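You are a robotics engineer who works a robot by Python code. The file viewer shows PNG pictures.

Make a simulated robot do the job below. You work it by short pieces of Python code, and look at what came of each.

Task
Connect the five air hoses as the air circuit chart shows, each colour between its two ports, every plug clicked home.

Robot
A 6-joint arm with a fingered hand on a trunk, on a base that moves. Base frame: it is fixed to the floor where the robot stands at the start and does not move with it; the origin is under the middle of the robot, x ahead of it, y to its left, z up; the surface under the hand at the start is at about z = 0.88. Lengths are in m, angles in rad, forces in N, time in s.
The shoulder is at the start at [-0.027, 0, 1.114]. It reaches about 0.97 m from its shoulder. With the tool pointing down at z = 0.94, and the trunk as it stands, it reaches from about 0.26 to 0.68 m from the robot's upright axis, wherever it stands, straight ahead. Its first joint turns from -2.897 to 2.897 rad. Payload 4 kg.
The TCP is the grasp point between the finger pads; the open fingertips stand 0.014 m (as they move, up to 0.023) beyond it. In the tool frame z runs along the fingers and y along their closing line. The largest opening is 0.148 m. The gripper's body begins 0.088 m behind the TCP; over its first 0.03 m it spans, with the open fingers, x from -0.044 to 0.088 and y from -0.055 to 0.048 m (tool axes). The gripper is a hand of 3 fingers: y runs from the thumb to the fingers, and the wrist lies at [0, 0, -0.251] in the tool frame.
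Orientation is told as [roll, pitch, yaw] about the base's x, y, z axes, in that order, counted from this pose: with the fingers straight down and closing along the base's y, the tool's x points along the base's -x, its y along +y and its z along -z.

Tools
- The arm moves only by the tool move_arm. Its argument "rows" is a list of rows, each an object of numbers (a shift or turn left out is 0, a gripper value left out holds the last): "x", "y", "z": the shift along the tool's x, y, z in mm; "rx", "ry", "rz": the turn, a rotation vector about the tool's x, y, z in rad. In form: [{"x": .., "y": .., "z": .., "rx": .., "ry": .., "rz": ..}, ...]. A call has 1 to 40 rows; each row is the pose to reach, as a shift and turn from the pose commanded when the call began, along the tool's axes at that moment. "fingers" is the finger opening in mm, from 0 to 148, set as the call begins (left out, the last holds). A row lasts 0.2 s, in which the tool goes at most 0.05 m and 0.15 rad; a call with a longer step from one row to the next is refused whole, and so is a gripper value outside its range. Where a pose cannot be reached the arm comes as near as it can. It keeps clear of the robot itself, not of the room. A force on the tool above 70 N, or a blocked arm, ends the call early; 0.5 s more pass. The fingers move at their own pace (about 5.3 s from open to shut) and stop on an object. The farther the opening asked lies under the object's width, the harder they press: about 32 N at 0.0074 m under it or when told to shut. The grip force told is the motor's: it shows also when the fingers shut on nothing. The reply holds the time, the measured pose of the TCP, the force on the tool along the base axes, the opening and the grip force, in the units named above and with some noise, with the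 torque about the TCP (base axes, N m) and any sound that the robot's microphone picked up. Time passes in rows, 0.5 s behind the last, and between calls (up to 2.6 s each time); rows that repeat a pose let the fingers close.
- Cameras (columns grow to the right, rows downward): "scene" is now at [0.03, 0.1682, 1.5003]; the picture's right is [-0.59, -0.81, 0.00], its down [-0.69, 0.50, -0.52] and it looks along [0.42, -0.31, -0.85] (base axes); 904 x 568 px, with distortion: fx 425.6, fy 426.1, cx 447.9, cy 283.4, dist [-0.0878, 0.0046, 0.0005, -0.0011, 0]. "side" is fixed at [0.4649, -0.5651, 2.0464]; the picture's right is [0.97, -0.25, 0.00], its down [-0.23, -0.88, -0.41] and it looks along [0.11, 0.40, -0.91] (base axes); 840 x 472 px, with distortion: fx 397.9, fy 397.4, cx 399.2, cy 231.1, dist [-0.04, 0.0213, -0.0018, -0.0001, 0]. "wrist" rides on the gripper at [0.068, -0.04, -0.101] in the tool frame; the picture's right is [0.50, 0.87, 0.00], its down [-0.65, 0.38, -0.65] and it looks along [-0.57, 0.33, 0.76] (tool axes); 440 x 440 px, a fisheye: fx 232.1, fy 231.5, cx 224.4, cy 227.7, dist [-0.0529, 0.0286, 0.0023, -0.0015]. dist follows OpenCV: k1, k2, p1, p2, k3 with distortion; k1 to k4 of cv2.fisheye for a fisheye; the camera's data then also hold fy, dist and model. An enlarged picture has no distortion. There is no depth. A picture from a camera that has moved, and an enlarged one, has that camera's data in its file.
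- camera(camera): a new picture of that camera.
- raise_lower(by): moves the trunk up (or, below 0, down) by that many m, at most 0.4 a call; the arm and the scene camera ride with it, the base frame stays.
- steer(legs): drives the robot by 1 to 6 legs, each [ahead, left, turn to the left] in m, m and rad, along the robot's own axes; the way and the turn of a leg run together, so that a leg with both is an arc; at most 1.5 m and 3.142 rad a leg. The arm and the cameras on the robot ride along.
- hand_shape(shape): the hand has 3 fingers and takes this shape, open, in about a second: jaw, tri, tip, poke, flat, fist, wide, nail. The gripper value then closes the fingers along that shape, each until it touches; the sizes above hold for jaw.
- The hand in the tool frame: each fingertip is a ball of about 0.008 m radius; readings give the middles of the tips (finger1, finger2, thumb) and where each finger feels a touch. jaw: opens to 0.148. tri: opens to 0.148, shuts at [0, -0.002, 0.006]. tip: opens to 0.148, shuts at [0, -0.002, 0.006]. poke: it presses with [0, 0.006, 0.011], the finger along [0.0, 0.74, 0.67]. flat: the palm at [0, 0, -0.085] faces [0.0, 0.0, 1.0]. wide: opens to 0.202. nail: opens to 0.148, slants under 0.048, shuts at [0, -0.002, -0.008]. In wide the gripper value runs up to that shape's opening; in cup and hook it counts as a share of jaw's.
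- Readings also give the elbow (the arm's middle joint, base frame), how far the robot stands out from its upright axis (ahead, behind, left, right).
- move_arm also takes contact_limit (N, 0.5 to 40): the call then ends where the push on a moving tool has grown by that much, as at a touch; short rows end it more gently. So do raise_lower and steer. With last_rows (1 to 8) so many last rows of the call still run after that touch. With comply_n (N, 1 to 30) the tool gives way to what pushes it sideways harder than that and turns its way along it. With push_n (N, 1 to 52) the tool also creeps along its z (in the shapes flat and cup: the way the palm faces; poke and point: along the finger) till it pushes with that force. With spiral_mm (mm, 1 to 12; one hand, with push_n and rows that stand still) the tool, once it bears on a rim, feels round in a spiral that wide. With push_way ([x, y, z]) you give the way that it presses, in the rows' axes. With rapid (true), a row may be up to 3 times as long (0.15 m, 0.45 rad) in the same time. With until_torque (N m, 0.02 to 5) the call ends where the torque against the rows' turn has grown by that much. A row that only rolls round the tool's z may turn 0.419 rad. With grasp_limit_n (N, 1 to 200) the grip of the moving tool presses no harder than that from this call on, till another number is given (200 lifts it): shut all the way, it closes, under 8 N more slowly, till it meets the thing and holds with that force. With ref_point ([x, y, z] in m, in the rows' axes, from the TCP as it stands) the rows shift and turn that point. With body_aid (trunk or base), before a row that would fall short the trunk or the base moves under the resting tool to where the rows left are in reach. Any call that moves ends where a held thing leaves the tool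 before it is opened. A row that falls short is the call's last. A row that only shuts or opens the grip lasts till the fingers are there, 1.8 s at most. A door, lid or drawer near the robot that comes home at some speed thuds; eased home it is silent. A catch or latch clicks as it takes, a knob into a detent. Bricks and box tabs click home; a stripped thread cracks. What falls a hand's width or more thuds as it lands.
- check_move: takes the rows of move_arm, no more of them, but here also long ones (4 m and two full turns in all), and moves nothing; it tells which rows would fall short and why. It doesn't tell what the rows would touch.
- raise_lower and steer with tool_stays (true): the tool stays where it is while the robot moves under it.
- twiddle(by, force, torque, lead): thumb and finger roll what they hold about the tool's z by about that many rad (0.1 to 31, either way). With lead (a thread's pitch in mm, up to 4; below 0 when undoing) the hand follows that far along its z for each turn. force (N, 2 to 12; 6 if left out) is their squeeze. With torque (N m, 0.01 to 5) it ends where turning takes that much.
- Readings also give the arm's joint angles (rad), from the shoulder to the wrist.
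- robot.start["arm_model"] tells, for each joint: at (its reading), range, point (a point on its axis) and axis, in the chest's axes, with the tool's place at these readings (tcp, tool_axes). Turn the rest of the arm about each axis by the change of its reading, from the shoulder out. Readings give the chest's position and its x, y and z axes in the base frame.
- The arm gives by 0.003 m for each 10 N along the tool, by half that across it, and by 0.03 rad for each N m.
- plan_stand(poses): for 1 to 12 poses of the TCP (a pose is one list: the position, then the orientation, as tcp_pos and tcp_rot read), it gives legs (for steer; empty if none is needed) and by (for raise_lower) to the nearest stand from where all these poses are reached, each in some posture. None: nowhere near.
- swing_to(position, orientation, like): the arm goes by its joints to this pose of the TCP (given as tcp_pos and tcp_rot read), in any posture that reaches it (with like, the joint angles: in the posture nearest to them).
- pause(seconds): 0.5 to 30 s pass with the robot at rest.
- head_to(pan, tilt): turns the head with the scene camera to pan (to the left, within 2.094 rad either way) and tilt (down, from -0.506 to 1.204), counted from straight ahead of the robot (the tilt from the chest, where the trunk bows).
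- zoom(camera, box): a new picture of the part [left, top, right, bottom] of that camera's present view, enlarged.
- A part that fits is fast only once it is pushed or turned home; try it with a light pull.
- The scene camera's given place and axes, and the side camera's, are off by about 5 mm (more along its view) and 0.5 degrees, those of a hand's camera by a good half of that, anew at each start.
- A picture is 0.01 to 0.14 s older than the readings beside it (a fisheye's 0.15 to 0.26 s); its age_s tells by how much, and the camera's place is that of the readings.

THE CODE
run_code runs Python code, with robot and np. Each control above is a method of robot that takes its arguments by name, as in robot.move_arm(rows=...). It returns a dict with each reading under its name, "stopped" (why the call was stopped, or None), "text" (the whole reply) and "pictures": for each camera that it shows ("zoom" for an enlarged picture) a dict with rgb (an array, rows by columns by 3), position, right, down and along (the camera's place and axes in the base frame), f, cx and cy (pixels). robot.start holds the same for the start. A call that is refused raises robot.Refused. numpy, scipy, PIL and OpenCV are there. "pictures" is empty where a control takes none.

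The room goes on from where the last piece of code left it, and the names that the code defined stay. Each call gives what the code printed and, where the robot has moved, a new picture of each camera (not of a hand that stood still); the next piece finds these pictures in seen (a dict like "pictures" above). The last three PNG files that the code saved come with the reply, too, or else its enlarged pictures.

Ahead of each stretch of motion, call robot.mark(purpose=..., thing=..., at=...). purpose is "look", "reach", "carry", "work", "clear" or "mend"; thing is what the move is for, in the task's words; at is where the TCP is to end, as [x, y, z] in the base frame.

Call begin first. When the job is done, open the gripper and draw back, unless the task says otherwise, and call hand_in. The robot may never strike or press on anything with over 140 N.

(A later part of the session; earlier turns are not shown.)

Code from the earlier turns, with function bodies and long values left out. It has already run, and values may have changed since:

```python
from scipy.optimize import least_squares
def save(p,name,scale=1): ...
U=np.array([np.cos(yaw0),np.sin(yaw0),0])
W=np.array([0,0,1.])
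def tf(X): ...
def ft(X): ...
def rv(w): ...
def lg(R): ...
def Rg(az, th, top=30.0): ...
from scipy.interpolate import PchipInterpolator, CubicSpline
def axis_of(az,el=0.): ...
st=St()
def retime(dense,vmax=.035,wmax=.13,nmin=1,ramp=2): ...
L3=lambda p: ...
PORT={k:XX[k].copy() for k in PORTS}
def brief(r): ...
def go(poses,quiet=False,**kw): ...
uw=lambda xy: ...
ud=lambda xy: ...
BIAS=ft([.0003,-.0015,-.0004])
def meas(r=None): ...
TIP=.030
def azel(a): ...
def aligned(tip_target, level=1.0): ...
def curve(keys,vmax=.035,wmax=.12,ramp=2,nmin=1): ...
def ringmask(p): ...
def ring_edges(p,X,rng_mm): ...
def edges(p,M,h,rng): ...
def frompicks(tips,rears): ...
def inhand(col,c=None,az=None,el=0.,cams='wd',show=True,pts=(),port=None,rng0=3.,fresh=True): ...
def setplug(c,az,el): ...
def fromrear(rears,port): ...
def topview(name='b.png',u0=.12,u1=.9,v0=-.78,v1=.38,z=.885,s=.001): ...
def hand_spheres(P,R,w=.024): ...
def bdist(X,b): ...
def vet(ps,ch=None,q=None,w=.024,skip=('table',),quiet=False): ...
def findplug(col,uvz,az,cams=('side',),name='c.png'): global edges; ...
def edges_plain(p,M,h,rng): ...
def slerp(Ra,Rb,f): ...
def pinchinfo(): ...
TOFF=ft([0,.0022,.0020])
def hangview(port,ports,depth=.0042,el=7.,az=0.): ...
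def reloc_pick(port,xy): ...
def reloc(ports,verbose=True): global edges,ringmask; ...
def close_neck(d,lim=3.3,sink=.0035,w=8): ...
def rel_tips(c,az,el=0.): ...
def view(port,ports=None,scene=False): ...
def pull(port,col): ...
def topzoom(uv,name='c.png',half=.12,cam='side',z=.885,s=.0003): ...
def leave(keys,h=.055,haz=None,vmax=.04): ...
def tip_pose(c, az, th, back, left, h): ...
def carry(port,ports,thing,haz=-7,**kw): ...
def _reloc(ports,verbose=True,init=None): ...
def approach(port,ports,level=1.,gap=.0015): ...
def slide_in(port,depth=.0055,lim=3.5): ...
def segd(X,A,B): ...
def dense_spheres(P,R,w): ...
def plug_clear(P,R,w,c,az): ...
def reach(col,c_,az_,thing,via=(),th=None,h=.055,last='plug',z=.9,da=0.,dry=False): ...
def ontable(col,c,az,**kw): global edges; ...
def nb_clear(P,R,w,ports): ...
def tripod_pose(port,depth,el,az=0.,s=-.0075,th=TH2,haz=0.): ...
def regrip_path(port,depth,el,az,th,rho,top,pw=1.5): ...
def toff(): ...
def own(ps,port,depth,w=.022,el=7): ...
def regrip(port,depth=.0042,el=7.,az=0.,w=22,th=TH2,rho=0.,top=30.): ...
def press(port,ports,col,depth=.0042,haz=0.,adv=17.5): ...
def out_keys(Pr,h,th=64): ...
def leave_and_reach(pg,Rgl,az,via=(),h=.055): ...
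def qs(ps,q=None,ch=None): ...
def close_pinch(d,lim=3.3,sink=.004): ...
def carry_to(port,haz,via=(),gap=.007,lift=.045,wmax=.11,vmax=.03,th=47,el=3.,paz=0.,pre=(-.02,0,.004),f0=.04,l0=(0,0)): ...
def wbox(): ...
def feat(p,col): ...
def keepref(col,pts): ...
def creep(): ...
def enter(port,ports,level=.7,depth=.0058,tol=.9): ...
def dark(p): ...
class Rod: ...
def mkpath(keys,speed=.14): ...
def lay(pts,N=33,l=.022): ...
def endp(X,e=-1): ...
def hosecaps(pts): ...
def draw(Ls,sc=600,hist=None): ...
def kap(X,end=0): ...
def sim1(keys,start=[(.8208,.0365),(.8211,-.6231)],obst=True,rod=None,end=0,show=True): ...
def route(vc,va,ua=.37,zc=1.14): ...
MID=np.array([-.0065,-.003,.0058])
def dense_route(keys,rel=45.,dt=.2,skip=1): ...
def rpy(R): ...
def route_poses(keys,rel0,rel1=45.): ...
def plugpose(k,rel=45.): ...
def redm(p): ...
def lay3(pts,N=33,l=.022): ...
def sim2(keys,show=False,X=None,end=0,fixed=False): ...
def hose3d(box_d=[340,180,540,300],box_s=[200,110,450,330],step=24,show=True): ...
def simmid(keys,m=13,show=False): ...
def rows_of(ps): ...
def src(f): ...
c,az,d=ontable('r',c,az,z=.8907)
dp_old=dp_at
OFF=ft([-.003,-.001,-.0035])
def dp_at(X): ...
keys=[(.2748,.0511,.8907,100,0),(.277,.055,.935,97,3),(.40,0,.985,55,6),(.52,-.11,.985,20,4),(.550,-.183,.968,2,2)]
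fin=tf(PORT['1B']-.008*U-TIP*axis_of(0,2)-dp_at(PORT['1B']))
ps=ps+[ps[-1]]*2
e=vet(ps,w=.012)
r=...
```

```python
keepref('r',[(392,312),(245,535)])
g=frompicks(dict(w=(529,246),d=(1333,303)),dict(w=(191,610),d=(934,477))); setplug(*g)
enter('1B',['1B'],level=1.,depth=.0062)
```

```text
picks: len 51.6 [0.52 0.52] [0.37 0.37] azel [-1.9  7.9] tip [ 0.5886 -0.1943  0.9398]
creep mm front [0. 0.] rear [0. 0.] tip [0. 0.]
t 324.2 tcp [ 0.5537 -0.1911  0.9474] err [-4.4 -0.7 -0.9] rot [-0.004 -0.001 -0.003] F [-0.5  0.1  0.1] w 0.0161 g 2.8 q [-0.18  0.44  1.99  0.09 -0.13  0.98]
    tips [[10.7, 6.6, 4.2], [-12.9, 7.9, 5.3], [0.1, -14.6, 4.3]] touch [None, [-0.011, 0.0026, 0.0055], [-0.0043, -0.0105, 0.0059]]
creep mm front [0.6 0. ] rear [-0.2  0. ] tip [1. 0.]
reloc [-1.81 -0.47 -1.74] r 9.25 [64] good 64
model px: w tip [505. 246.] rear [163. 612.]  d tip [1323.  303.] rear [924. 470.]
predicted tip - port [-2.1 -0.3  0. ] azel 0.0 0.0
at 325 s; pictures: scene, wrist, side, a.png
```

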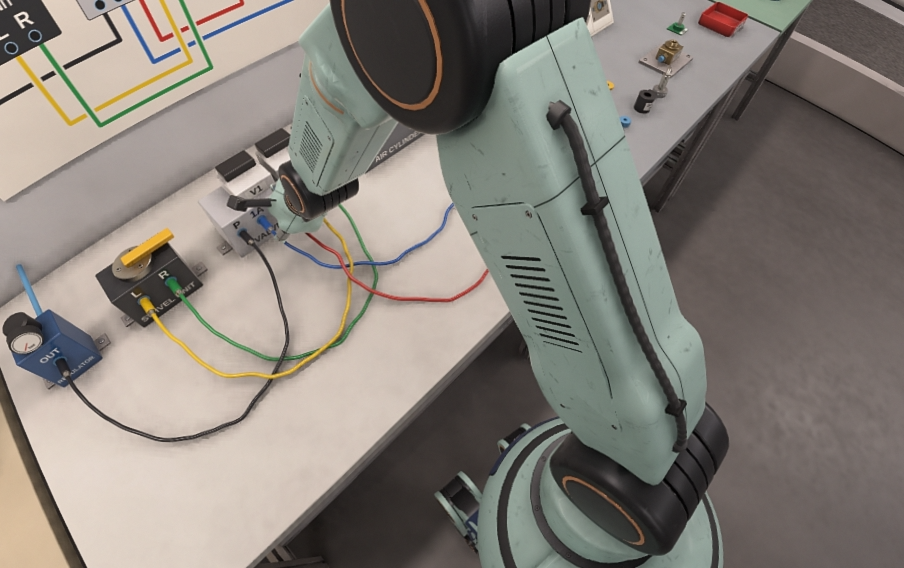

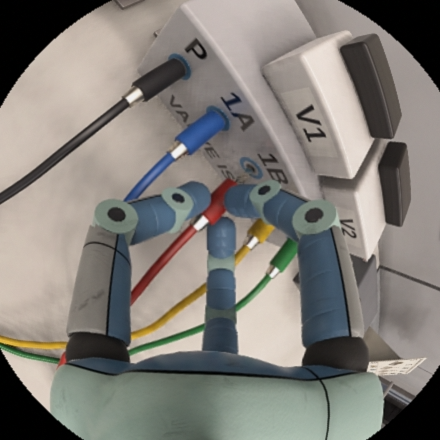

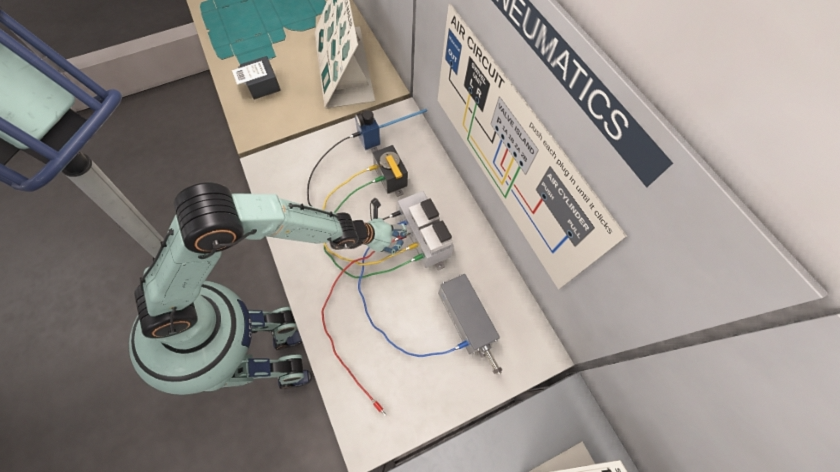

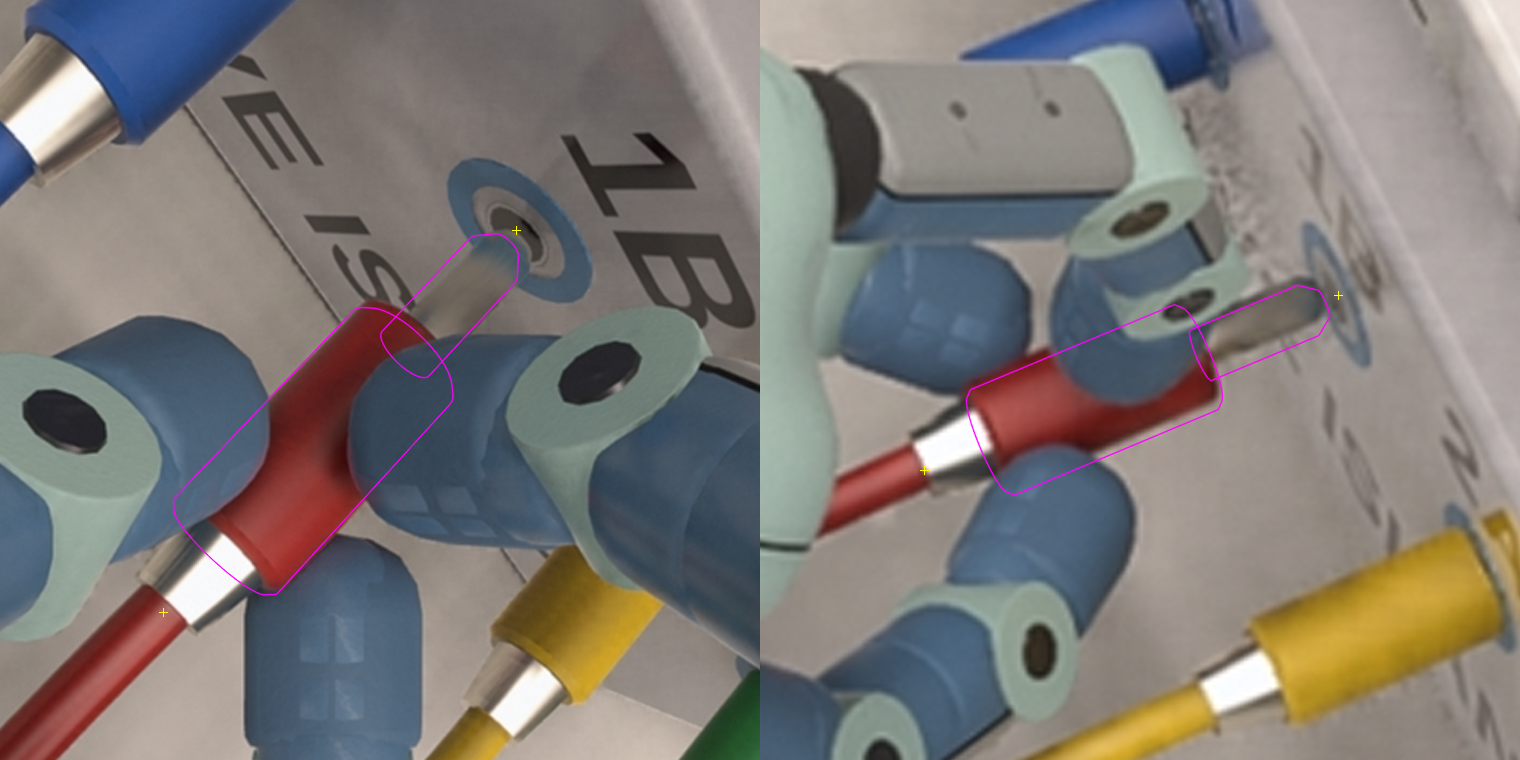

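```python
keepref('r',[(368,308),(222,535)])
g=frompicks(dict(w=(507,245),d=(1322,298)),dict(w=(166,608),d=(923,466))); setplug(*g)
if creep()<.9:
    robot.mark(purpose='work',thing='set the plug into port 1B',at=L3(st.P+.008*U))
    r=slide_in('1B',depth=.0062)
view('1B',['1B'])
```

```text
picks: len 51.7 [0.06 0.06] [0.21 0.21] azel [-0.   0.4] tip [ 0.5936 -0.1915  0.9361]
creep mm front [-0.4 -0.6] rear [0.2 0. ] tip [-0.7 -0.9]
reloc [-1.91 -0.19 -1.96] r 9.27 [68] good 68
model px: w tip [505. 246.] rear [162. 612.]  d tip [1324.  303.] rear [924. 471.]
predicted tip - port [-2.3  0.3  0.6] azel -0.0 0.4
at 327 s; pictures: a.png
```

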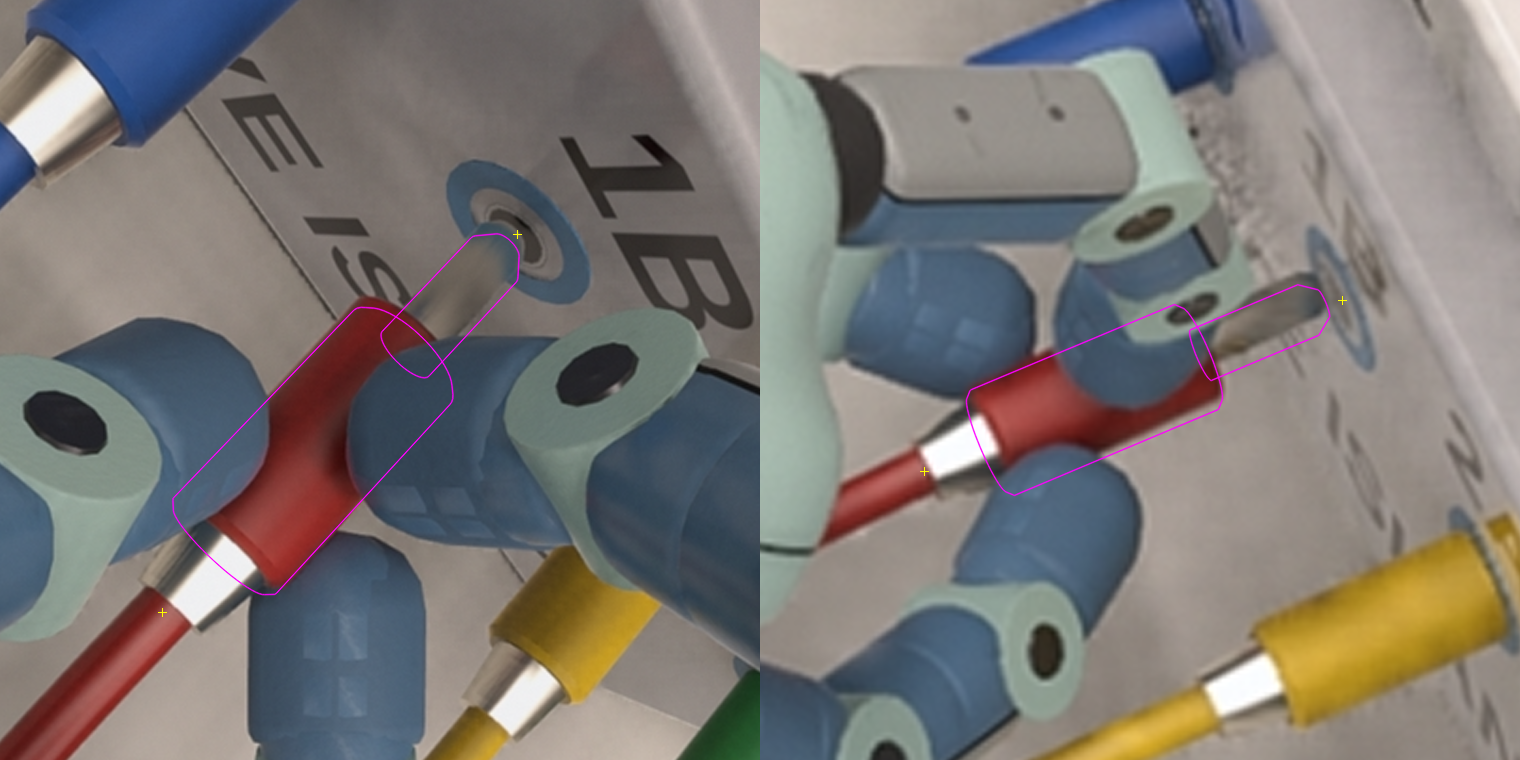

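```python
keepref('r',[(364,304),(222,535)])
g=frompicks(dict(w=(500,237),d=(1322,290)),dict(w=(171,609),d=(927,467))); setplug(*g)
if creep()<1.6:
    robot.mark(purpose='work',thing='set the plug into port 1B',at=L3(st.P+.008*U))
    r=slide_in('1B',depth=.0062)
view('1B',['1B'])
```

```text
picks: len 51.7 [0.3 0.3] [0.17 0.17] azel [ 1.5 -0.3] tip [ 0.5938 -0.1899  0.9361]
creep mm front [0. 0.] rear [0. 0.] tip [0. 0.]
t 328.6 tcp [ 0.5624 -0.1926  0.9463] err [-4.  -0.5 -1.2] rot [-0.004 -0.001 -0.003] F [-3.   0.5 -0.5] w 0.0161 g 3.5 q [-0.17  0.45  1.96  0.07 -0.11  1.  ]
    tips [[10.7, 6.6, 4.2], [-12.9, 7.9, 5.3], [0.1, -14.6, 4.3]] touch [None, [-0.0118, 0.0022, 0.0059], [-0.0027, -0.0104, 0.0063]]
reloc [-3.47 -0.08 -2.22] r 9.31 [52] good 50
model px: w tip [501. 243.] rear [169. 618.]  d tip [1321.  299.] rear [927. 475.]
predicted tip - port [ 4.6  0.1 -0.3] azel 1.5 -0.3
at 329 s; pictures: scene, wrist, side, a.png
```

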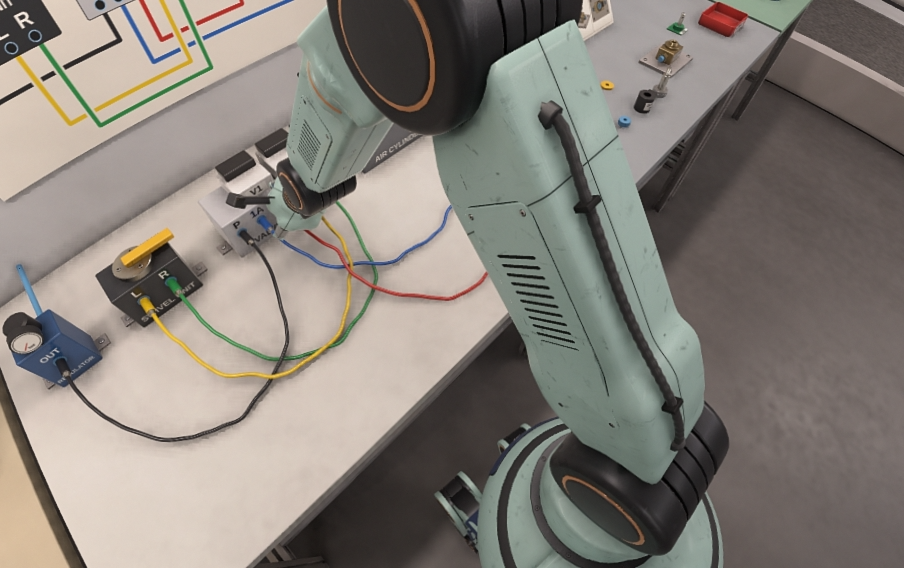

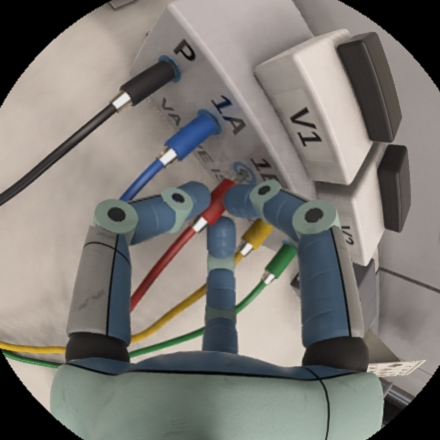

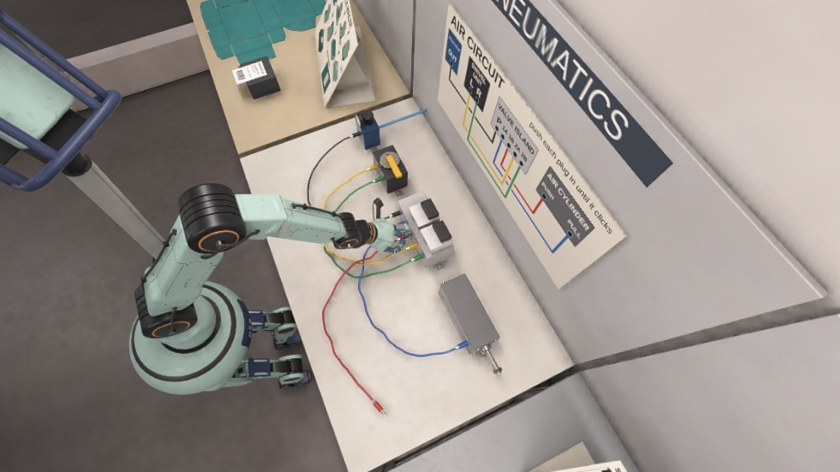

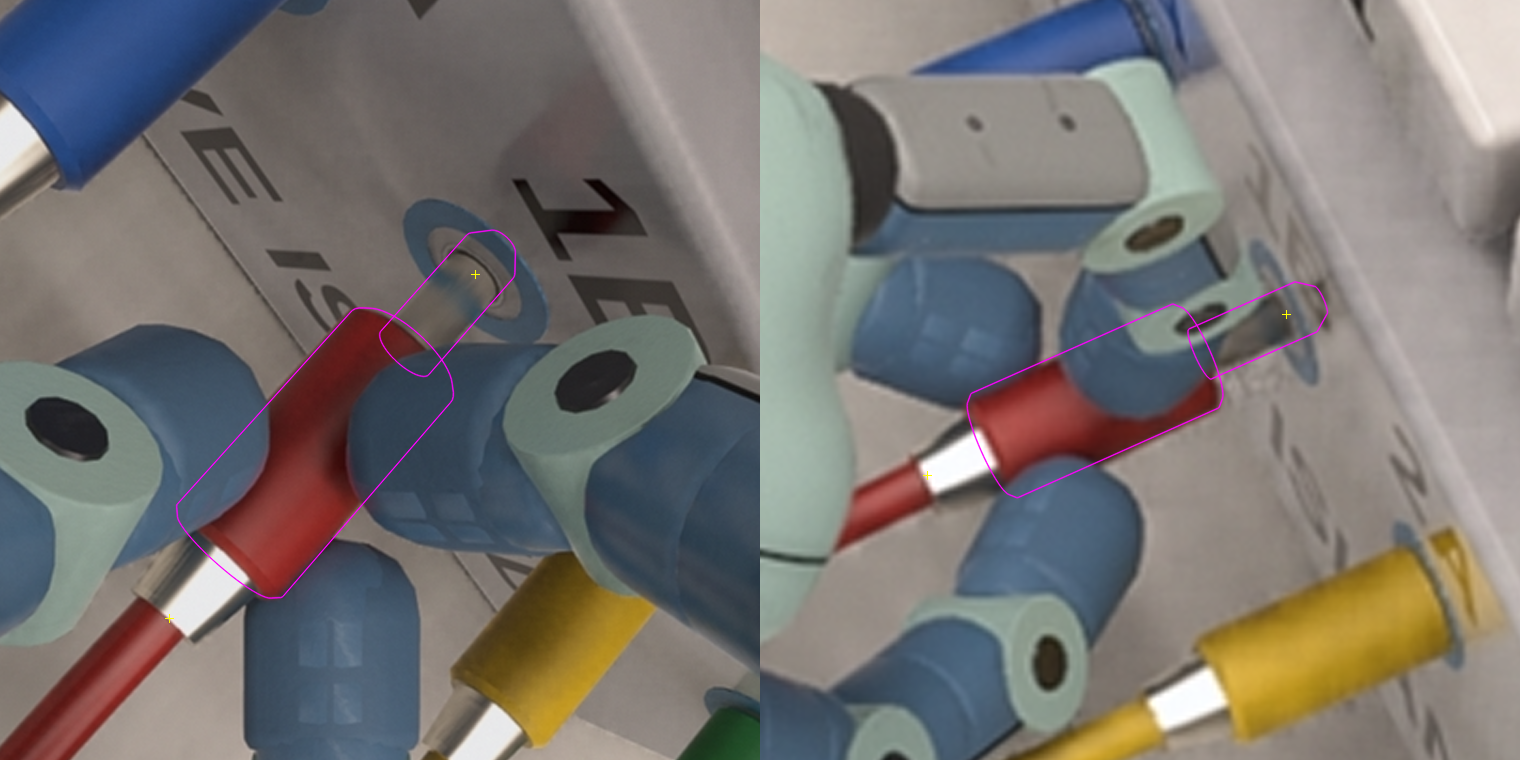

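```python
g=fromrear(dict(w=(163,619),d=(925,477)),'1B')
OFF=ft([-.003,-.0018,-.003])
st.dP=ft([-.0024,-.0002,-.002])
for th,rho,top in [(58,0,30),(62,0,30),(70,25,20),(66,20,22),(66,25,20),(70,30,20),(70,20,25),(70,35,20)]:
    ps=regrip_path('1B',.0042,7,0,th,rho,top); e=vet(ps,quiet=True)
    cl=[nb_clear(p+st.dP,R,.022,['1A','2A']) for p,R in ps]
    P3,R3=tripod_pose('1B',.016,0,th=th)
    print(th,rho,top,len(ps),'ik %.4f dq %.2f'%e[:2],'min',min(x['1A'] for x in cl),min(x['2A'] for x in cl),'end',cl[-1],'home',nb_clear(P3+toff(),R3,.012,['1A','2A']),'own',min(own(ps[2:],'1B',.0042)),{b:(round(v[0]*1e3),v[1]) for b,v in e[2].items() if v[0]<.03})
st.rho,st.top=0.,30.
```

```text
rear-port [-47.7  -1.2  -0.6] [0.06 0.06] azel [1.4 0.7] depth 4.3
58 0 30 6 ik 0.0000 dq 0.19 min (-9.9, 'thdip+') (-8.9, 'f2dip+') end {'1A': (-9.9, 'thdip+'), '2A': (-8.9, 'f2dip+')} home {'1A': (-6.6, 'thdip+'), '2A': (-4.4, 'f2pip')} own -0.1 {'valve': (1, 'f1tip'), 'vbody': (15, 'f1dip')}
62 0 30 7 ik 0.0000 dq 0.18 min (-10.1, 'thdip+') (-11.3, 'f2dip+') end {'1A': (-10.1, 'thdip+'), '2A': (-11.3, 'f2dip+')} home {'1A': (-8.4, 'thdip+'), '2A': (-7.9, 'f2pip')} own 0.5 {'valve': (1, 'f1tip'), 'vbody': (15, 'f1dip')}
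70 25 20 10 ik 0.0000 dq 0.31 min (-1.0, 'thdip') (-11.0, 'f2pip') end {'1A': (-1.0, 'thdip'), '2A': (-4.0, 'f2base')} home {'1A': (4.7, 'thdip'), '2A': (-2.7, 'f2base')} own -0.3 {'valve': (1, 'f1tip'), 'vbody': (15, 'f1dip'), 'table': (12, 'f2pip')}
66 20 22 9 ik 0.0000 dq 0.29 min (-3.1, 'thdip') (-11.2, 'f2pip') end {'1A': (-3.1, 'thdip'), '2A': (-5.8, 'f2pip+')} home {'1A': (2.9, 'thdip'), '2A': (-5.4, 'f2pip+')} own -0.2 {'valve': (1, 'f1tip'), 'vbody': (15, 'f1dip'), 'table': (19, 'f2pip')}
66 25 20 9 ik 0.0000 dq 0.35 min (0.2, 'thdip') (-11.6, 'f2pip') end {'1A': (0.2, 'thdip'), '2A': (-3.4, 'f2pip+')} home {'1A': (5.8, 'thdip'), '2A': (-2.8, 'f2pip+')} own -0.4 {'valve': (1, 'f1tip'), 'vbody': (15, 'f1dip'), 'table': (16, 'f2pip')}
70 30 20 10 ik 0.0000 dq 0.36 min (1.7, 'thdip') (-11.4, 'f2pip+') end {'1A': (1.7, 'thdip'), '2A': (-4.3, 'f2base')} home {'1A': (6.8, 'thtip+'), '2A': (-3.5, 'f2base')} own -0.4 {'valve': (1, 'f1tip'), 'vbody': (15, 'f1dip'), 'table': (10, 'f2pip')}
70 20 25 9 ik 0.0000 dq 0.27 min (-4.9, 'thdip+') (-11.6, 'f2pip+') end {'1A': (-4.9, 'thdip+'), '2A': (-5.4, 'f2pip+')} home {'1A': (0.3, 'thdip+'), '2A': (-4.9, 'f2pip+')} own -0.1 {'valve': (1, 'f1tip'), 'vbody': (15, 'f1dip'), 'table': (17, 'f2pip')}
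70 35 20 11 ik 0.0000 dq 0.37 min (1.8, 'thdip') (-9.9, 'f2pip') end {'1A': (4.5, 'thdip'), '2A': (-3.8, 'f2base')} home {'1A': (8.7, 'thtip+'), '2A': (-3.4, 'f2base')} own -0.6 {'valve': (1, 'f1tip'), 'vbody': (15, 'f1dip'), 'table': (8, 'f2pip')}
at 329 s; pictures: none, as the robot has not moved
```

```python
redm0=redm
def yelm(p):
    im=np.asarray(p['rgb']).astype(float); return (im[...,1]-im[...,2]>45)&(im[...,0]>im[...,1])
def blum(p):
    im=np.asarray(p['rgb']).astype(float); return (im[...,2]-im[...,1]>42)&(im[...,2]>1.45*im[...,1])
redm=yelm; print('yellow'); hose3d([330,215,430,285],[240,170,420,310],step=40,show=True)
redm=blum; print('blue'); hose3d([330,215,430,285],[240,170,420,310],step=40,show=False)
redm=redm0
```

```text
yellow
60 223 scene [[0.3444, -0.1771, 1.04]] wrist []
100 257 scene [[0.3536, -0.1669, 0.969], [0.3538, -0.1808, 1.001]] wrist []
140 279 scene [[0.3661, -0.1535, 0.897], [0.3659, -0.1652, 0.925], [0.3659, -0.1669, 0.929], [0.3659, -0.1685, 0.933]] wrist [[0.3661, -0.1518, 0.893]]
180 295 scene [[0.3802, -0.1623, 0.882], [0.3801, -0.1648, 0.888], [0.3798, -0.172, 0.906], [0.3797, -0.1741, 0.911]] wrist [[0.38, -0.168, 0.896]]
220 306 scene [[0.395, -0.1758, 0.884], [0.3944, -0.1837, 0.904], [0.3933, -0.1983, 0.941]] wrist [[0.3946, -0.1818, 0.899]]
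300 332 scene [[0.4224, -0.2122, 0.909]] wrist []
340 327 scene [[0.4394, -0.2189, 0.913]] wrist []
380 322 scene [[0.4562, -0.2259, 0.918]] wrist []
420 313 scene [[0.4739, -0.2305, 0.921]] wrist [[0.474, -0.2301, 0.92]]
460 291 scene [[0.4937, -0.2301, 0.926]] wrist [[0.4938, -0.2297, 0.925]]
500 273 scene [[0.5128, -0.2311, 0.93]] wrist [[0.513, -0.2307, 0.929]]
620 213 scene [] wrist [[0.5717, -0.2307, 0.94]]
660 204 scene [] wrist [[0.59, -0.2338, 0.939]]
blue
300 381 scene [[0.4141, -0.2304, 0.9]] wrist []
300 395 scene [[0.4118, -0.2352, 0.896]] wrist []
340 223 scene [[0.4588, -0.172, 0.912], [0.4584, -0.1737, 0.916]] wrist []
580 50 scene [[0.5891, -0.1501, 0.94]] wrist [[0.5889, -0.1505, 0.941]]
at 329 s; pictures: a.png, b.png
```

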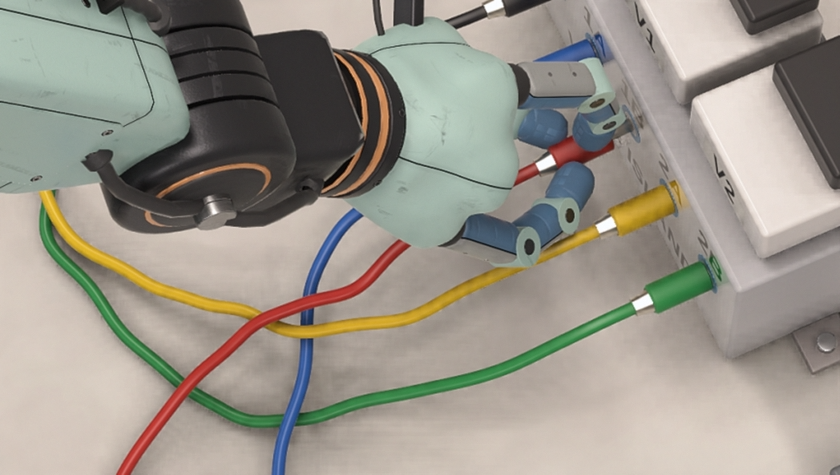

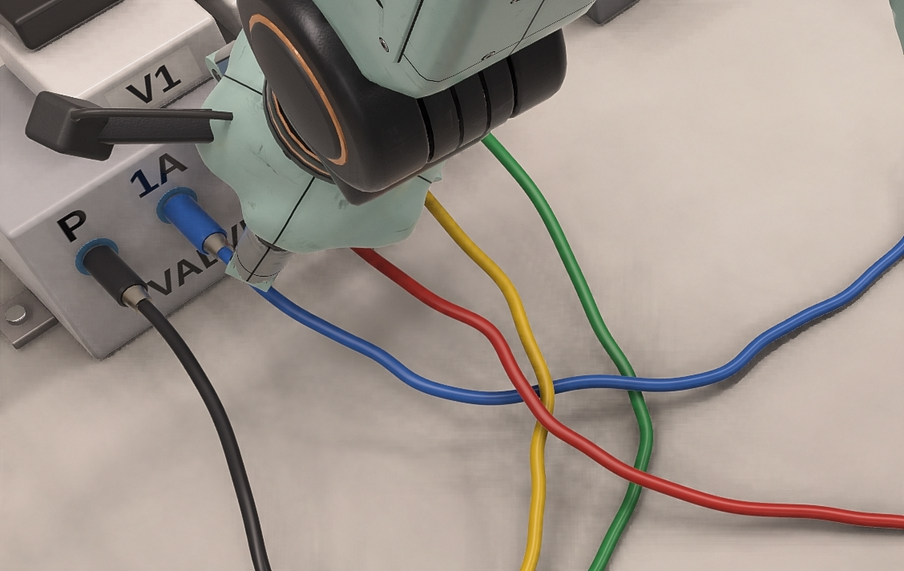

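```python
HY=[ft(x) for x in [(.568,-.2315,.9352),(.513,-.231,.9295),(.474,-.2303,.9205),(.439,-.219,.913),(.395,-.182,.90)]]
HB=[ft(x) for x in [(.568,-.152,.9352),(.53,-.155,.932),(.495,-.161,.924),(.4586,-.173,.914),(.414,-.23,.90)]]
def nb2(P,R,w):
    out={}; S=dense_spheres(P,R,w)
    for k,H_ in (('1A',HB),('2A',HY)):
        best=min((min([segd(X,PORT[k],PORT[k]-.025*U)-.0067]+[segd(X,a_,b_)-.0033 for a_,b_ in zip(H_[:-1],H_[1:])])-rr,nm,round(tf(X)[0],3)) for nm,X,rr in S)
        out[k]=(float(round(best[0]*1e3,1)),best[1],float(best[2]))
    return out
print('now',nb2(st.P+st.dP,st.R,.016),azel(st.R[:,2]))
def regrip_path(port,depth,el,az,th,rho,top,pw=None,pp=None):
    pw=pw or PW[0]; pp=pp or PW[1]
    st.top,st.rho=top,rho
    P2,R2=tripod_pose(port,depth,el,az,th=th); P2=P2-st.dP+toff()*.5-.0008*U
    P_,R_=st.P.copy(),st.R.copy(); h0,e0=azel(R_[:,2]); th0=90+e0; E=lg(Rg(h0,th0).T@R_)
    k=np.array([0,0,.0055]); c0=P_-.001*U+R_@k; c1=P2+R2@k; dense=[]
    ax=PORT[port]-st.dP; o0=c0-ax
    for f in np.linspace(0,1,60):
        fr=1-(1-f)**pw; Rr=rv(U*np.radians(rho*fr)); fp=f**pp
        R=Rr@Rg(h0*(1-f),th0+(th-th0)*fp,30+(top-30)*fp**2)@rv(E*(1-fp)); c=(ax+Rr@o0)*(1-fp)+c1*fp
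        dense.append((c-R@k,R))
    return [(P_,R_),(P_-.001*U,R_)]+retime(dense,.006,.12,1,1)
PW=[1.5,1]
for th,rho,top in [(68,25,20),(68,30,20),(68,35,20),(68,35,25),(68,40,25),(68,40,30),(68,45,30),(68,50,30)]:
  for pw,pp in [(2,1),(3,1.3)]:
    ps=regrip_path('1B',.0042,7,0,th,rho,top,pw,pp); e=vet(ps,quiet=True)
    cl=[nb2(p+st.dP,R,.022) for p,R in ps]
    P3,R3=tripod_pose('1B',.016,0,th=th)
    print(th,rho,top,pw,len(ps),'ik %.4f dq %.2f'%e[:2],'min',min(x['1A'] for x in cl),min(x['2A'] for x in cl),'end',list(cl[-1].values()),'home',[v[0] for v in nb2(P3+toff(),R3,.012).values()],'own',min(own(ps[2:],'1B',.0042)),{b:(round(v[0]*1e3),v[1]) for b,v in e[2].items() if v[0]<.014})
st.rho,st.top=0.,30.
```

```text
now {'1A': (2.4, 'thdip', 0.547), '2A': (2.5, 'f2dip', 0.546)} (np.float64(1.1116060561682815), np.float64(-49.89687438197634))
68 25 20 2 10 ik 0.0000 dq 0.36 min (-2.4, 'thdip', 0.544) (-9.9, 'f2dip+', 0.519) end [(-2.4, 'thdip', 0.544), (-7.0, 'f2base', 0.473)] home [4.2, -4.6] own -0.5 {'valve': (1, 'f1tip')}
68 25 20 3 10 ik 0.0000 dq 0.50 min (-2.4, 'thdip', 0.544) (-10.2, 'f2dip+', 0.52) end [(-2.4, 'thdip', 0.544), (-7.0, 'f2base', 0.473)] home [4.2, -4.6] own -0.7 {'valve': (1, 'f1tip')}
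68 30 20 2 10 ik 0.0000 dq 0.41 min (-0.1, 'thdip', 0.545) (-11.2, 'f2pip+', 0.493) end [(0.5, 'thdip', 0.544), (-7.9, 'f2base', 0.473)] home [6.7, -5.9] own -0.6 {'valve': (1, 'f1tip'), 'table': (12, 'f2pip')}
68 30 20 3 11 ik 0.0000 dq 0.50 min (-0.1, 'thdip', 0.545) (-10.7, 'f2pip+', 0.493) end [(0.5, 'thdip', 0.544), (-7.9, 'f2base', 0.473)] home [6.7, -5.9] own -0.9 {'valve': (1, 'f1tip'), 'table': (12, 'f2pip')}
68 35 20 2 11 ik 0.0000 dq 0.42 min (-0.1, 'thdip', 0.545) (-10.0, 'f2dip+', 0.52) end [(3.4, 'thdip', 0.544), (-7.7, 'f2base', 0.473)] home [9.0, -6.3] own -0.7 {'valve': (1, 'f1tip'), 'table': (9, 'f2pip')}
68 35 20 3 11 ik 0.0000 dq 0.54 min (-0.1, 'thdip', 0.545) (-9.5, 'f2base', 0.474) end [(3.4, 'thdip', 0.544), (-7.7, 'f2base', 0.473)] home [9.0, -6.3] own -1.0 {'valve': (1, 'f1tip'), 'table': (9, 'f2pip')}
68 35 25 2 10 ik 0.0000 dq 0.44 min (-0.1, 'thdip', 0.545) (-10.4, 'f2base', 0.474) end [(0.7, 'thdip', 0.543), (-10.4, 'f2base', 0.474)] home [6.9, -8.9] own -0.6 {'valve': (1, 'f1tip'), 'table': (10, 'f2pip')}
68 35 25 3 11 ik 0.0000 dq 0.53 min (-0.1, 'thdip', 0.545) (-10.4, 'f2base', 0.474) end [(0.7, 'thdip', 0.543), (-10.4, 'f2base', 0.474)] home [6.9, -8.9] own -1.0 {'valve': (1, 'f1tip'), 'table': (10, 'f2pip')}
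68 40 25 2 11 ik 0.0000 dq 0.44 min (-0.1, 'thdip', 0.545) (-12.5, 'f2base', 0.475) end [(3.6, 'thdip', 0.543), (-9.1, 'f2base', 0.474)] home [9.4, -8.8] own -0.7 {'valve': (1, 'f1tip'), 'table': (8, 'f2pip')}
68 40 25 3 12 ik 0.0000 dq 0.52 min (-0.1, 'thdip', 0.545) (-12.6, 'f2base', 0.475) end [(3.6, 'thdip', 0.543), (-9.1, 'f2base', 0.474)] home [9.4, -8.8] own -1.2 {'valve': (1, 'f1tip'), 'table': (8, 'f2pip')}
68 40 30 2 11 ik 0.0000 dq 0.43 min (-0.1, 'thdip', 0.545) (-12.9, 'f2base', 0.476) end [(0.9, 'thdip', 0.542), (-11.8, 'f2base', 0.475)] home [7.2, -11.7] own -0.6 {'valve': (1, 'f1tip'), 'table': (9, 'f2pip')}
68 40 30 3 11 ik 0.0000 dq 0.56 min (-0.1, 'thdip', 0.545) (-12.8, 'f2base', 0.476) end [(0.9, 'thdip', 0.542), (-11.8, 'f2base', 0.475)] home [7.2, -11.7] own -1.1 {'valve': (1, 'f1tip'), 'table': (9, 'f2pip')}
68 45 30 2 11 ik 0.0000 dq 0.47 min (-0.1, 'thdip', 0.545) (-14.7, 'f2base', 0.476) end [(3.7, 'thdip', 0.542), (-9.1, 'f2base', 0.475)] home [9.6, -10.3] own -0.7 {'valve': (1, 'f1tip'), 'table': (7, 'f2pip')}
68 45 30 3 12 ik 0.0000 dq 0.54 min (-0.1, 'thdip', 0.545) (-14.2, 'f2base', 0.476) end [(3.7, 'thdip', 0.542), (-9.1, 'f2base', 0.475)] home [9.6, -10.3] own -1.2 {'valve': (1, 'f1tip'), 'table': (7, 'f2pip')}
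68 50 30 2 12 ik 0.0000 dq 0.46 min (-0.1, 'thdip', 0.545) (-11.1, 'f2base', 0.476) end [(6.3, 'palm', 0.45), (-10.0, 'palm', 0.45)] home [11.4, -7.6] own -0.9 {'valve': (1, 'f1tip'), 'table': (5, 'f2pip')}
68 50 30 3 13 ik 0.0000 dq 0.53 min (-0.1, 'thdip', 0.545) (-10.8, 'f2dip+', 0.529) end [(6.3, 'palm', 0.45), (-10.0, 'palm', 0.45)] home [11.4, -7.6] own -1.4 {'valve': (1, 'f1tip'), 'table': (5, 'f2pip')}
at 329 s; pictures: none, as the robot has not moved
```

```python
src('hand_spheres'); print(TOFF)
for s in hand_spheres(np.zeros(3),np.eye(3),.022): print(s[0],(s[1]*1e3).round(1),s[2])
hose3d([330,215,430,285],[240,170,420,310],step=40,show=False);
```

```text
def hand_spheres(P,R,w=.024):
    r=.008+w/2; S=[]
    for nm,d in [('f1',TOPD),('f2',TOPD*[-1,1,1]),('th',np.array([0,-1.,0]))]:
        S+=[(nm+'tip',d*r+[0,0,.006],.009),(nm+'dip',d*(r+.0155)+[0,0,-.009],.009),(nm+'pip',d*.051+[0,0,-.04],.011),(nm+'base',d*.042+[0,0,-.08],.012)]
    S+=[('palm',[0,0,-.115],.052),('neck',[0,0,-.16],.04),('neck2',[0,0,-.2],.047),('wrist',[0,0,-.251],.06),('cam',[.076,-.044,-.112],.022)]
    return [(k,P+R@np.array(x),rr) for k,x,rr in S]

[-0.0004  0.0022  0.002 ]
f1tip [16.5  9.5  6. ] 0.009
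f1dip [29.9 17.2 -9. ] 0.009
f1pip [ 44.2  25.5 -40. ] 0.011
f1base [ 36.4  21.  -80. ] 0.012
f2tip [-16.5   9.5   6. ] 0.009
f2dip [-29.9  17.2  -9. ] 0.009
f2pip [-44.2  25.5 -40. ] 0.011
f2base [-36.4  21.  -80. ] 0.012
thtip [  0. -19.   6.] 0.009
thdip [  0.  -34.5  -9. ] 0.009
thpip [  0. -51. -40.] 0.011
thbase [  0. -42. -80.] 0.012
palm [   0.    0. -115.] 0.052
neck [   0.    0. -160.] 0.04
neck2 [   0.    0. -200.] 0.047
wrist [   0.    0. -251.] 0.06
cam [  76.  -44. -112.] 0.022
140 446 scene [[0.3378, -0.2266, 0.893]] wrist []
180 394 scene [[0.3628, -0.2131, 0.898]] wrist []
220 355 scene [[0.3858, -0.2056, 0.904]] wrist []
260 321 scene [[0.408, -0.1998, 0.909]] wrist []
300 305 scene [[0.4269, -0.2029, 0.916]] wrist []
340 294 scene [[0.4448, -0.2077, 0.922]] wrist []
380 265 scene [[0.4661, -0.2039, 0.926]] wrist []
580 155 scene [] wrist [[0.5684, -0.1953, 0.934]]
at 329 s; pictures: 1047_zoom.png, 1048_zoom.png
```

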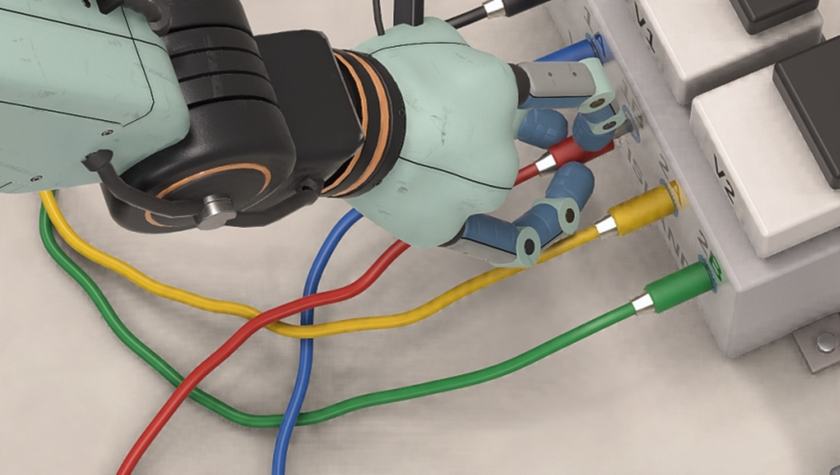

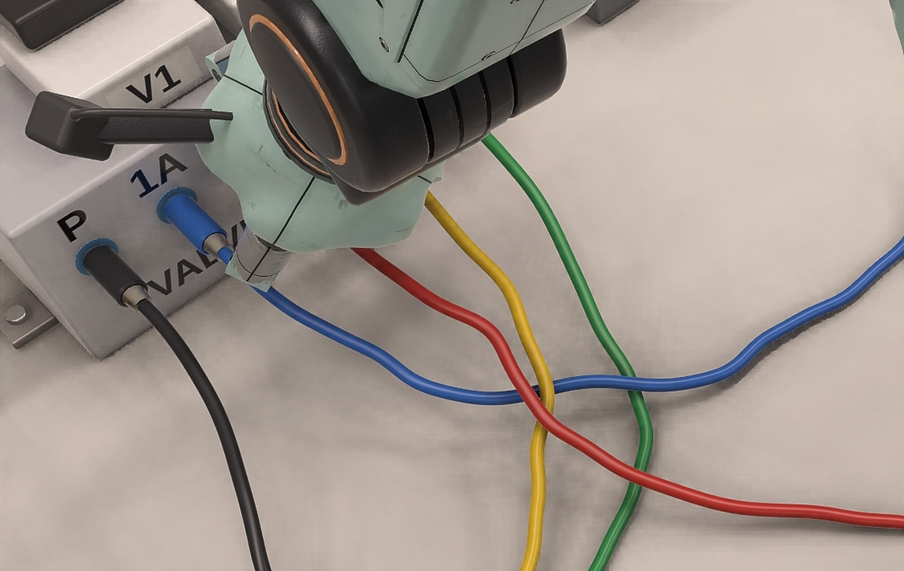

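```python
DS=dense_spheres(np.zeros(3),np.eye(3),.022); SX=np.array([s[1] for s in DS]); SR=np.array([s[2] for s in DS]); SN=[s[0] for s in DS]
SR=np.where([k.endswith('tip') for k in SN],.008,SR)
a7=axis_of(1.5,6.5); cpl=PORT['1B']+(.0042-TIP)*a7
HR=[cpl-.022*a7]+[ft(x) for x in [(.51,-.197,.9245),(.466,-.204,.918),(.445,-.2077,.917),(.408,-.2,.909)]]
def caps():
    C=[]
    for k,H_ in (('1A',HB),('2A',HY)):
        C+=[(k,PORT[k],PORT[k]-.023*U,.0067),(k,PORT[k]-.023*U,PORT[k]-.034*U,.0045)]+[(k,a_,b_,.003) for a_,b_ in zip(H_[:-1],H_[1:])]
    C+=[('own',cpl+.012*a7,cpl-.011*a7,.0067),('own',cpl-.011*a7,cpl-.02*a7,.0045)]+[('own',a_,b_,.003) for a_,b_ in zip(HR[:-1],HR[1:])]
    return C
CP=caps(); CA=np.array([x[1] for x in CP]); CB=np.array([x[2] for x in CP]); CR=np.array([x[3] for x in CP]); CK=np.array([x[0] for x in CP])
def clear_all(P,R):
    X=P+SX@R.T; D=CB-CA; f=np.clip(np.einsum('ijk,jk->ij',X[:,None]-CA,D)/(D*D).sum(1),0,1)
    d=np.linalg.norm(X[:,None]-CA-f[...,None]*D,axis=2)-CR-SR[:,None]
    uu=X@U+(tf(np.zeros(3))[0]); return np.stack([d[:,CK==k].min(1) for k in ('1A','2A','own')],1),uu
def rep(P,R):
    d,uu=clear_all(P,R); return [(float(round(d[:,j].min()*1e3,1)),SN[d[:,j].argmin()]) for j in range(3)]
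k55=np.array([0,0,.0055])
def endpose(th,rho,top):
    st.top,st.rho=top,rho; P2,R2=tripod_pose('1B',.0042,6.5,1.5,th=th); P2=P2+toff()*.5-.0008*U; st.rho,st.top=0.,30.; return P2,R2
def pen(P,R):
    d,uu=clear_all(P,R); w=np.interp(uu,[.44,.47,.50,.53,.55],[.1,.2,.45,1,1.5])[:,None]
    return np.r_[(np.clip(.0015-d,0,None)*w*[1,1,1.5]).ravel()*1e3,np.clip(uu+SR-.595,0,None)*2e3]
res_=[]
for th in (66,70):
  for rho in range(-70,71,5):
    for top in range(-10,71,5):
        P2,R2=endpose(th,rho,top); res_.append((round((pen(P2,R2)**2).sum(),1),th,rho,top))
res_.sort()
for side in (1,-1):
    for x in [x for x in res_ if np.sign(x[2]+30-x[3])==side][:8]: print(x,rep(*endpose(*x[1:])))
```

```text
(np.float64(0.1), 66, 20, 5) [(4.1, 'thdip'), (0.1, 'f2base'), (0.8, 'f2base')]
(np.float64(0.5), 66, 15, 5) [(1.0, 'thdip'), (1.2, 'f2base'), (1.9, 'f2tip')]
(np.float64(0.6), 66, 20, 10) [(1.4, 'thdip'), (-1.7, 'f2base'), (1.9, 'f2tip')]
(np.float64(0.7), 66, 25, 5) [(7.1, 'thtip+'), (-0.6, 'f2base'), (-0.7, 'f2base')]
(np.float64(0.9), 66, 25, 10) [(4.5, 'thdip'), (-3.0, 'f2base'), (1.9, 'f2tip')]
(np.float64(1.2), 66, 30, 10) [(7.4, 'thtip+'), (-3.7, 'f2base'), (1.2, 'f2base')]
(np.float64(1.5), 66, 15, 0) [(3.7, 'thdip'), (3.2, 'f2base'), (-0.7, 'f2base')]
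(np.float64(1.5), 66, 35, 10) [(10.0, 'thtip+'), (-3.8, 'f2base'), (-0.2, 'f2base')]
(np.float64(0.0), 66, -40, 25) [(1.0, 'palm'), (1.5, 'f2dip'), (2.5, 'f2tip')]
(np.float64(0.1), 66, -45, 20) [(-1.0, 'palm'), (1.9, 'f2dip'), (2.4, 'f2tip')]
(np.float64(0.2), 66, -45, 25) [(-1.1, 'palm'), (3.7, 'f2dip'), (2.5, 'f2tip')]
(np.float64(0.4), 66, -50, 15) [(-3.0, 'palm'), (2.3, 'f2dip'), (2.3, 'f2tip')]
(np.float64(0.4), 66, -50, 20) [(-3.1, 'palm'), (4.0, 'f2dip'), (2.4, 'f2tip')]
(np.float64(0.6), 66, -50, 25) [(-3.3, 'palm'), (6.1, 'f2dip'), (2.5, 'f2tip')]
(np.float64(0.7), 66, -50, 10) [(-2.9, 'palm'), (1.0, 'f2dip'), (2.2, 'f2tip')]
(np.float64(0.7), 66, -40, 30) [(-1.3, 'thbase'), (3.4, 'f2dip'), (2.6, 'f2tip')]
at 329 s; pictures: none, as the robot has not moved
```

```python
def optpath(Pa,Ra,Pb,Rb,K=4,seed=0,sub=3):
    ca,cb=Pa+Ra@k55,Pb+Rb@k55; e=lg(Rb@Ra.T); rng=np.random.default_rng(seed)
    def nodes(x):
        x=np.vstack([np.zeros(6),x.reshape(K,6),np.zeros(6)]); f=np.linspace(0,1,K+2)[:,None]
        return np.hstack([(ca+(cb-ca)*f),e*f])+x*[.001,.001,.001,.02,.02,.02]
    def poses(x,m):
        N=nodes(x); I=PchipInterpolator(np.arange(K+2),N)(np.linspace(0,K+1,m)); return [(y[:3]-rv(y[3:])@Ra@k55,rv(y[3:])@Ra) for y in I]
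    def f(x):
        N=nodes(x)/[.001,.001,.001,.02,.02,.02]
        return np.concatenate([pen(*p) for p in poses(x,(K+1)*sub+1)[1:-1]]+[np.diff(N,axis=0).ravel()*.06,np.diff(N,2,axis=0).ravel()*.08])
    x0=(rng.normal(size=6)*[2,2,2,8,5,8]*(seed>0)*np.sin(np.pi*np.arange(1,K+1)/(K+1))[:,None]).ravel()
    so=least_squares(f,x0,diff_step=None,x_scale=1,max_nfev=40); return so.cost,poses(so.x,61)
import time
Pa,Ra=st.P+st.dP-.001*U,st.R.copy(); print(rep(Pa,Ra)); SOL={}
for key in [(66,20,7),(67,25,8),(66,-40,25)]:
    t0=time.time(); best=min([optpath(Pa,Ra,*endpose(*key),seed=s) for s in range(3)],key=lambda x:x[0]); SOL[key]=best[1]
    print(key,'cost %.1f'%best[0],'%.0fs'%(time.time()-t0))
    for p,R in best[1][::6]: print('   ',(tf(p+R@k55-PORT['1B'])*1e3).round(1),np.round(azel(R[:,2])),rep(p,R))
```

```text
[(0.2, 'thdip'), (0.3, 'f2dip'), (1.4, 'f2tip')]
(66, 20, 7) cost 1.4 4s
    [-29.3  -0.7   6. ] [  1. -50.] [(0.2, 'thdip'), (0.3, 'f2dip'), (1.4, 'f2tip')]
    [-31.9  -1.5   7.7] [ -1. -49.] [(2.0, 'thdip'), (1.8, 'f2dip'), (1.6, 'f2tip')]
    [-34.   -2.5   8.1] [ -3. -48.] [(3.4, 'thdip'), (2.7, 'f2dip'), (2.3, 'f2tip')]
    [-36.   -3.8   6.8] [ -4. -46.] [(3.4, 'thdip'), (2.8, 'f2dip+'), (2.5, 'f2tip')]
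    [-37.4  -4.6   4.5] [ -5. -43.] [(2.6, 'thdip'), (2.3, 'f2dip+'), (1.8, 'thtip')]
    [-38.2  -4.4   2.5] [ -5. -41.] [(1.8, 'thdip'), (1.7, 'f2pip'), (1.6, 'f2tip')]
    [-38.5  -4.    0.8] [ -4. -38.] [(1.5, 'thdip'), (1.3, 'f2pip'), (1.5, 'f2tip')]
    [-37.9  -3.4  -0.2] [ -1. -34.] [(1.8, 'thdip'), (1.6, 'f2pip'), (1.5, 'f2pip')]
    [-36.7  -2.5  -1. ] [  2. -31.] [(2.1, 'thdip'), (4.3, 'f2pip'), (1.7, 'f2tip')]
    [-35.5  -1.7  -1.7] [  5. -27.] [(2.6, 'thdip'), (4.4, 'f2pip+'), (2.1, 'f2pip+')]
    [-33.9  -0.7  -2.3] [  9. -22.] [(3.0, 'thdip'), (-0.7, 'f2base'), (1.9, 'f2tip')]
(67, 25, 8) cost 1.5 4s
    [-29.3  -0.7   6. ] [  1. -50.] [(0.2, 'thdip'), (0.3, 'f2dip'), (1.4, 'f2tip')]
    [-31.6  -1.5   7.7] [ -1. -49.] [(2.0, 'thdip'), (1.8, 'f2dip'), (1.6, 'f2tip')]
    [-33.7  -2.4   8.2] [ -3. -48.] [(3.3, 'thdip'), (2.7, 'f2dip'), (2.1, 'f2tip')]
    [-35.6  -3.6   6.8] [ -4. -46.] [(3.2, 'thdip'), (3.0, 'f2dip+'), (2.2, 'f2tip')]
    [-37.   -4.4   4.7] [ -5. -43.] [(2.4, 'thdip'), (2.6, 'f2dip+'), (1.9, 'f2tip')]
    [-37.9  -4.5   2.8] [ -5. -40.] [(2.0, 'thdip'), (1.8, 'f2pip'), (1.5, 'f2tip')]
    [-38.3  -4.5   1.1] [ -4. -37.] [(2.2, 'thdip'), (1.2, 'f2pip'), (1.5, 'thtip')]
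    [-37.7  -4.    0.1] [ -1. -34.] [(3.0, 'thdip'), (1.8, 'f2pip'), (1.5, 'f2pip')]
    [-36.6  -3.   -0.7] [  3. -30.] [(3.8, 'thdip'), (5.2, 'f2pip'), (1.7, 'f2tip')]
    [-35.4  -2.   -1.5] [  6. -26.] [(4.6, 'thdip'), (4.9, 'f2pip+'), (1.4, 'f2pip+')]
    [-33.9  -0.8  -2.3] [ 10. -21.] [(5.3, 'thdip'), (-2.2, 'f2base'), (0.0, 'f2base')]
(66, -40, 25) cost 11.3 4s
    [-29.3  -0.7   6. ] [  1. -50.] [(0.2, 'thdip'), (0.3, 'f2dip'), (1.4, 'f2tip')]
    [-36.9   1.1   8.6] [  6. -46.] [(1.5, 'thdip'), (2.4, 'f2dip'), (3.2, 'f2tip')]
    [-43.6   2.4   9.1] [  9. -42.] [(3.1, 'thdip'), (5.2, 'f2dip'), (4.7, 'f2tip')]
    [-49.9   2.2   5.9] [ 11. -36.] [(1.9, 'thpip'), (5.2, 'f2dip'), (2.0, 'thtip')]
    [-54.9   1.8   0.6] [ 11. -30.] [(-0.7, 'thpip'), (3.3, 'f2dip'), (1.9, 'thtip')]
    [-58.4   2.8  -4.9] [  4. -23.] [(-6.8, 'thpip+'), (1.8, 'f2dip'), (3.4, 'f2tip')]
    [-60.    3.8  -8.3] [ -4. -17.] [(-2.4, 'thpip+'), (1.6, 'f2dip'), (0.2, 'palm')]
    [-56.8   3.8  -7.9] [ -8. -16.] [(0.3, 'thbase'), (2.1, 'f2dip'), (1.7, 'f2tip')]
    [-50.5   3.1  -7.1] [-12. -16.] [(0.6, 'palm'), (2.3, 'f2dip'), (2.8, 'f2tip')]
    [-43.2   2.1  -5.7] [-14. -17.] [(0.1, 'palm'), (2.2, 'f2dip'), (2.9, 'f2tip')]
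    [-33.9   0.6  -3.6] [-16. -18.] [(1.0, 'palm'), (1.5, 'f2dip'), (2.5, 'f2tip')]
at 329 s; pictures: none, as the robot has not moved
```

```python
dense=[(p-st.dP,R) for p,R in SOL[(66,20,7)]]; IN1B=dense
ps=[(st.P.copy(),st.R.copy()),dense[0]]+retime(dense,.005,.10,1,1); e=vet(ps,w=.022)
ck=robot.check_move(rows=rows_of(ps)); print(ck['text'][:300])
if e[0]<1e-3 and e[1]<.4:
    st.th,st.rho,st.top=66,20.,7.
    robot.mark(purpose='reach',thing='plug in port 1B: firm grip to press it home',at=L3(ps[-1][0]))
    r=go(ps,fingers=22); hangview('1B',['1B'],.0042,6.5,1.5)
```

```text
rows 13 ik err 0.0000 max dq 0.16 qmin [-0.21  0.44  1.95 -0.26 -0.97  0.91] qmax [-0.09  0.61  2.18  0.36 -0.1   1.87] {'valve': (2, 'f1dip', 0), 'vbody': (16, 'f1dip', 0), 'table': (15, 'f2pip', 12)}
every row is in reach
fingertips at the last pose, as now bent (base frame): [[0.591, -0.102, 0.941], [0.582, -0.101, 0.92], [0.583, -0.081, 0.937]]
t 332.0 tcp [ 0.5558 -0.1931  0.9351] err [-3.5 -0.2 -2. ] rot [-0.003  0.001 -0.001] F [-0.5  0.9 -0.2] w 0.0226 g 0.0 q [-0.08  0.61  2.19 -0.27 -0.98  1.87]
    tips [[16.4, 8.6, 6.2], [-16.5, 9.7, 6.6], [0.2, -19.1, 6.7]] touch None
reloc [-2.2  -1.44 -2.05] r 9.24 [92] good 92
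model px: w tip [426. 226.] rear [296. 664.]  d tip [1320.  290.] rear [929. 485.]
predicted tip - port [4.2 0.1 0.5] azel 1.5 6.5
at 332 s; pictures: scene, wrist, side, a.png
```

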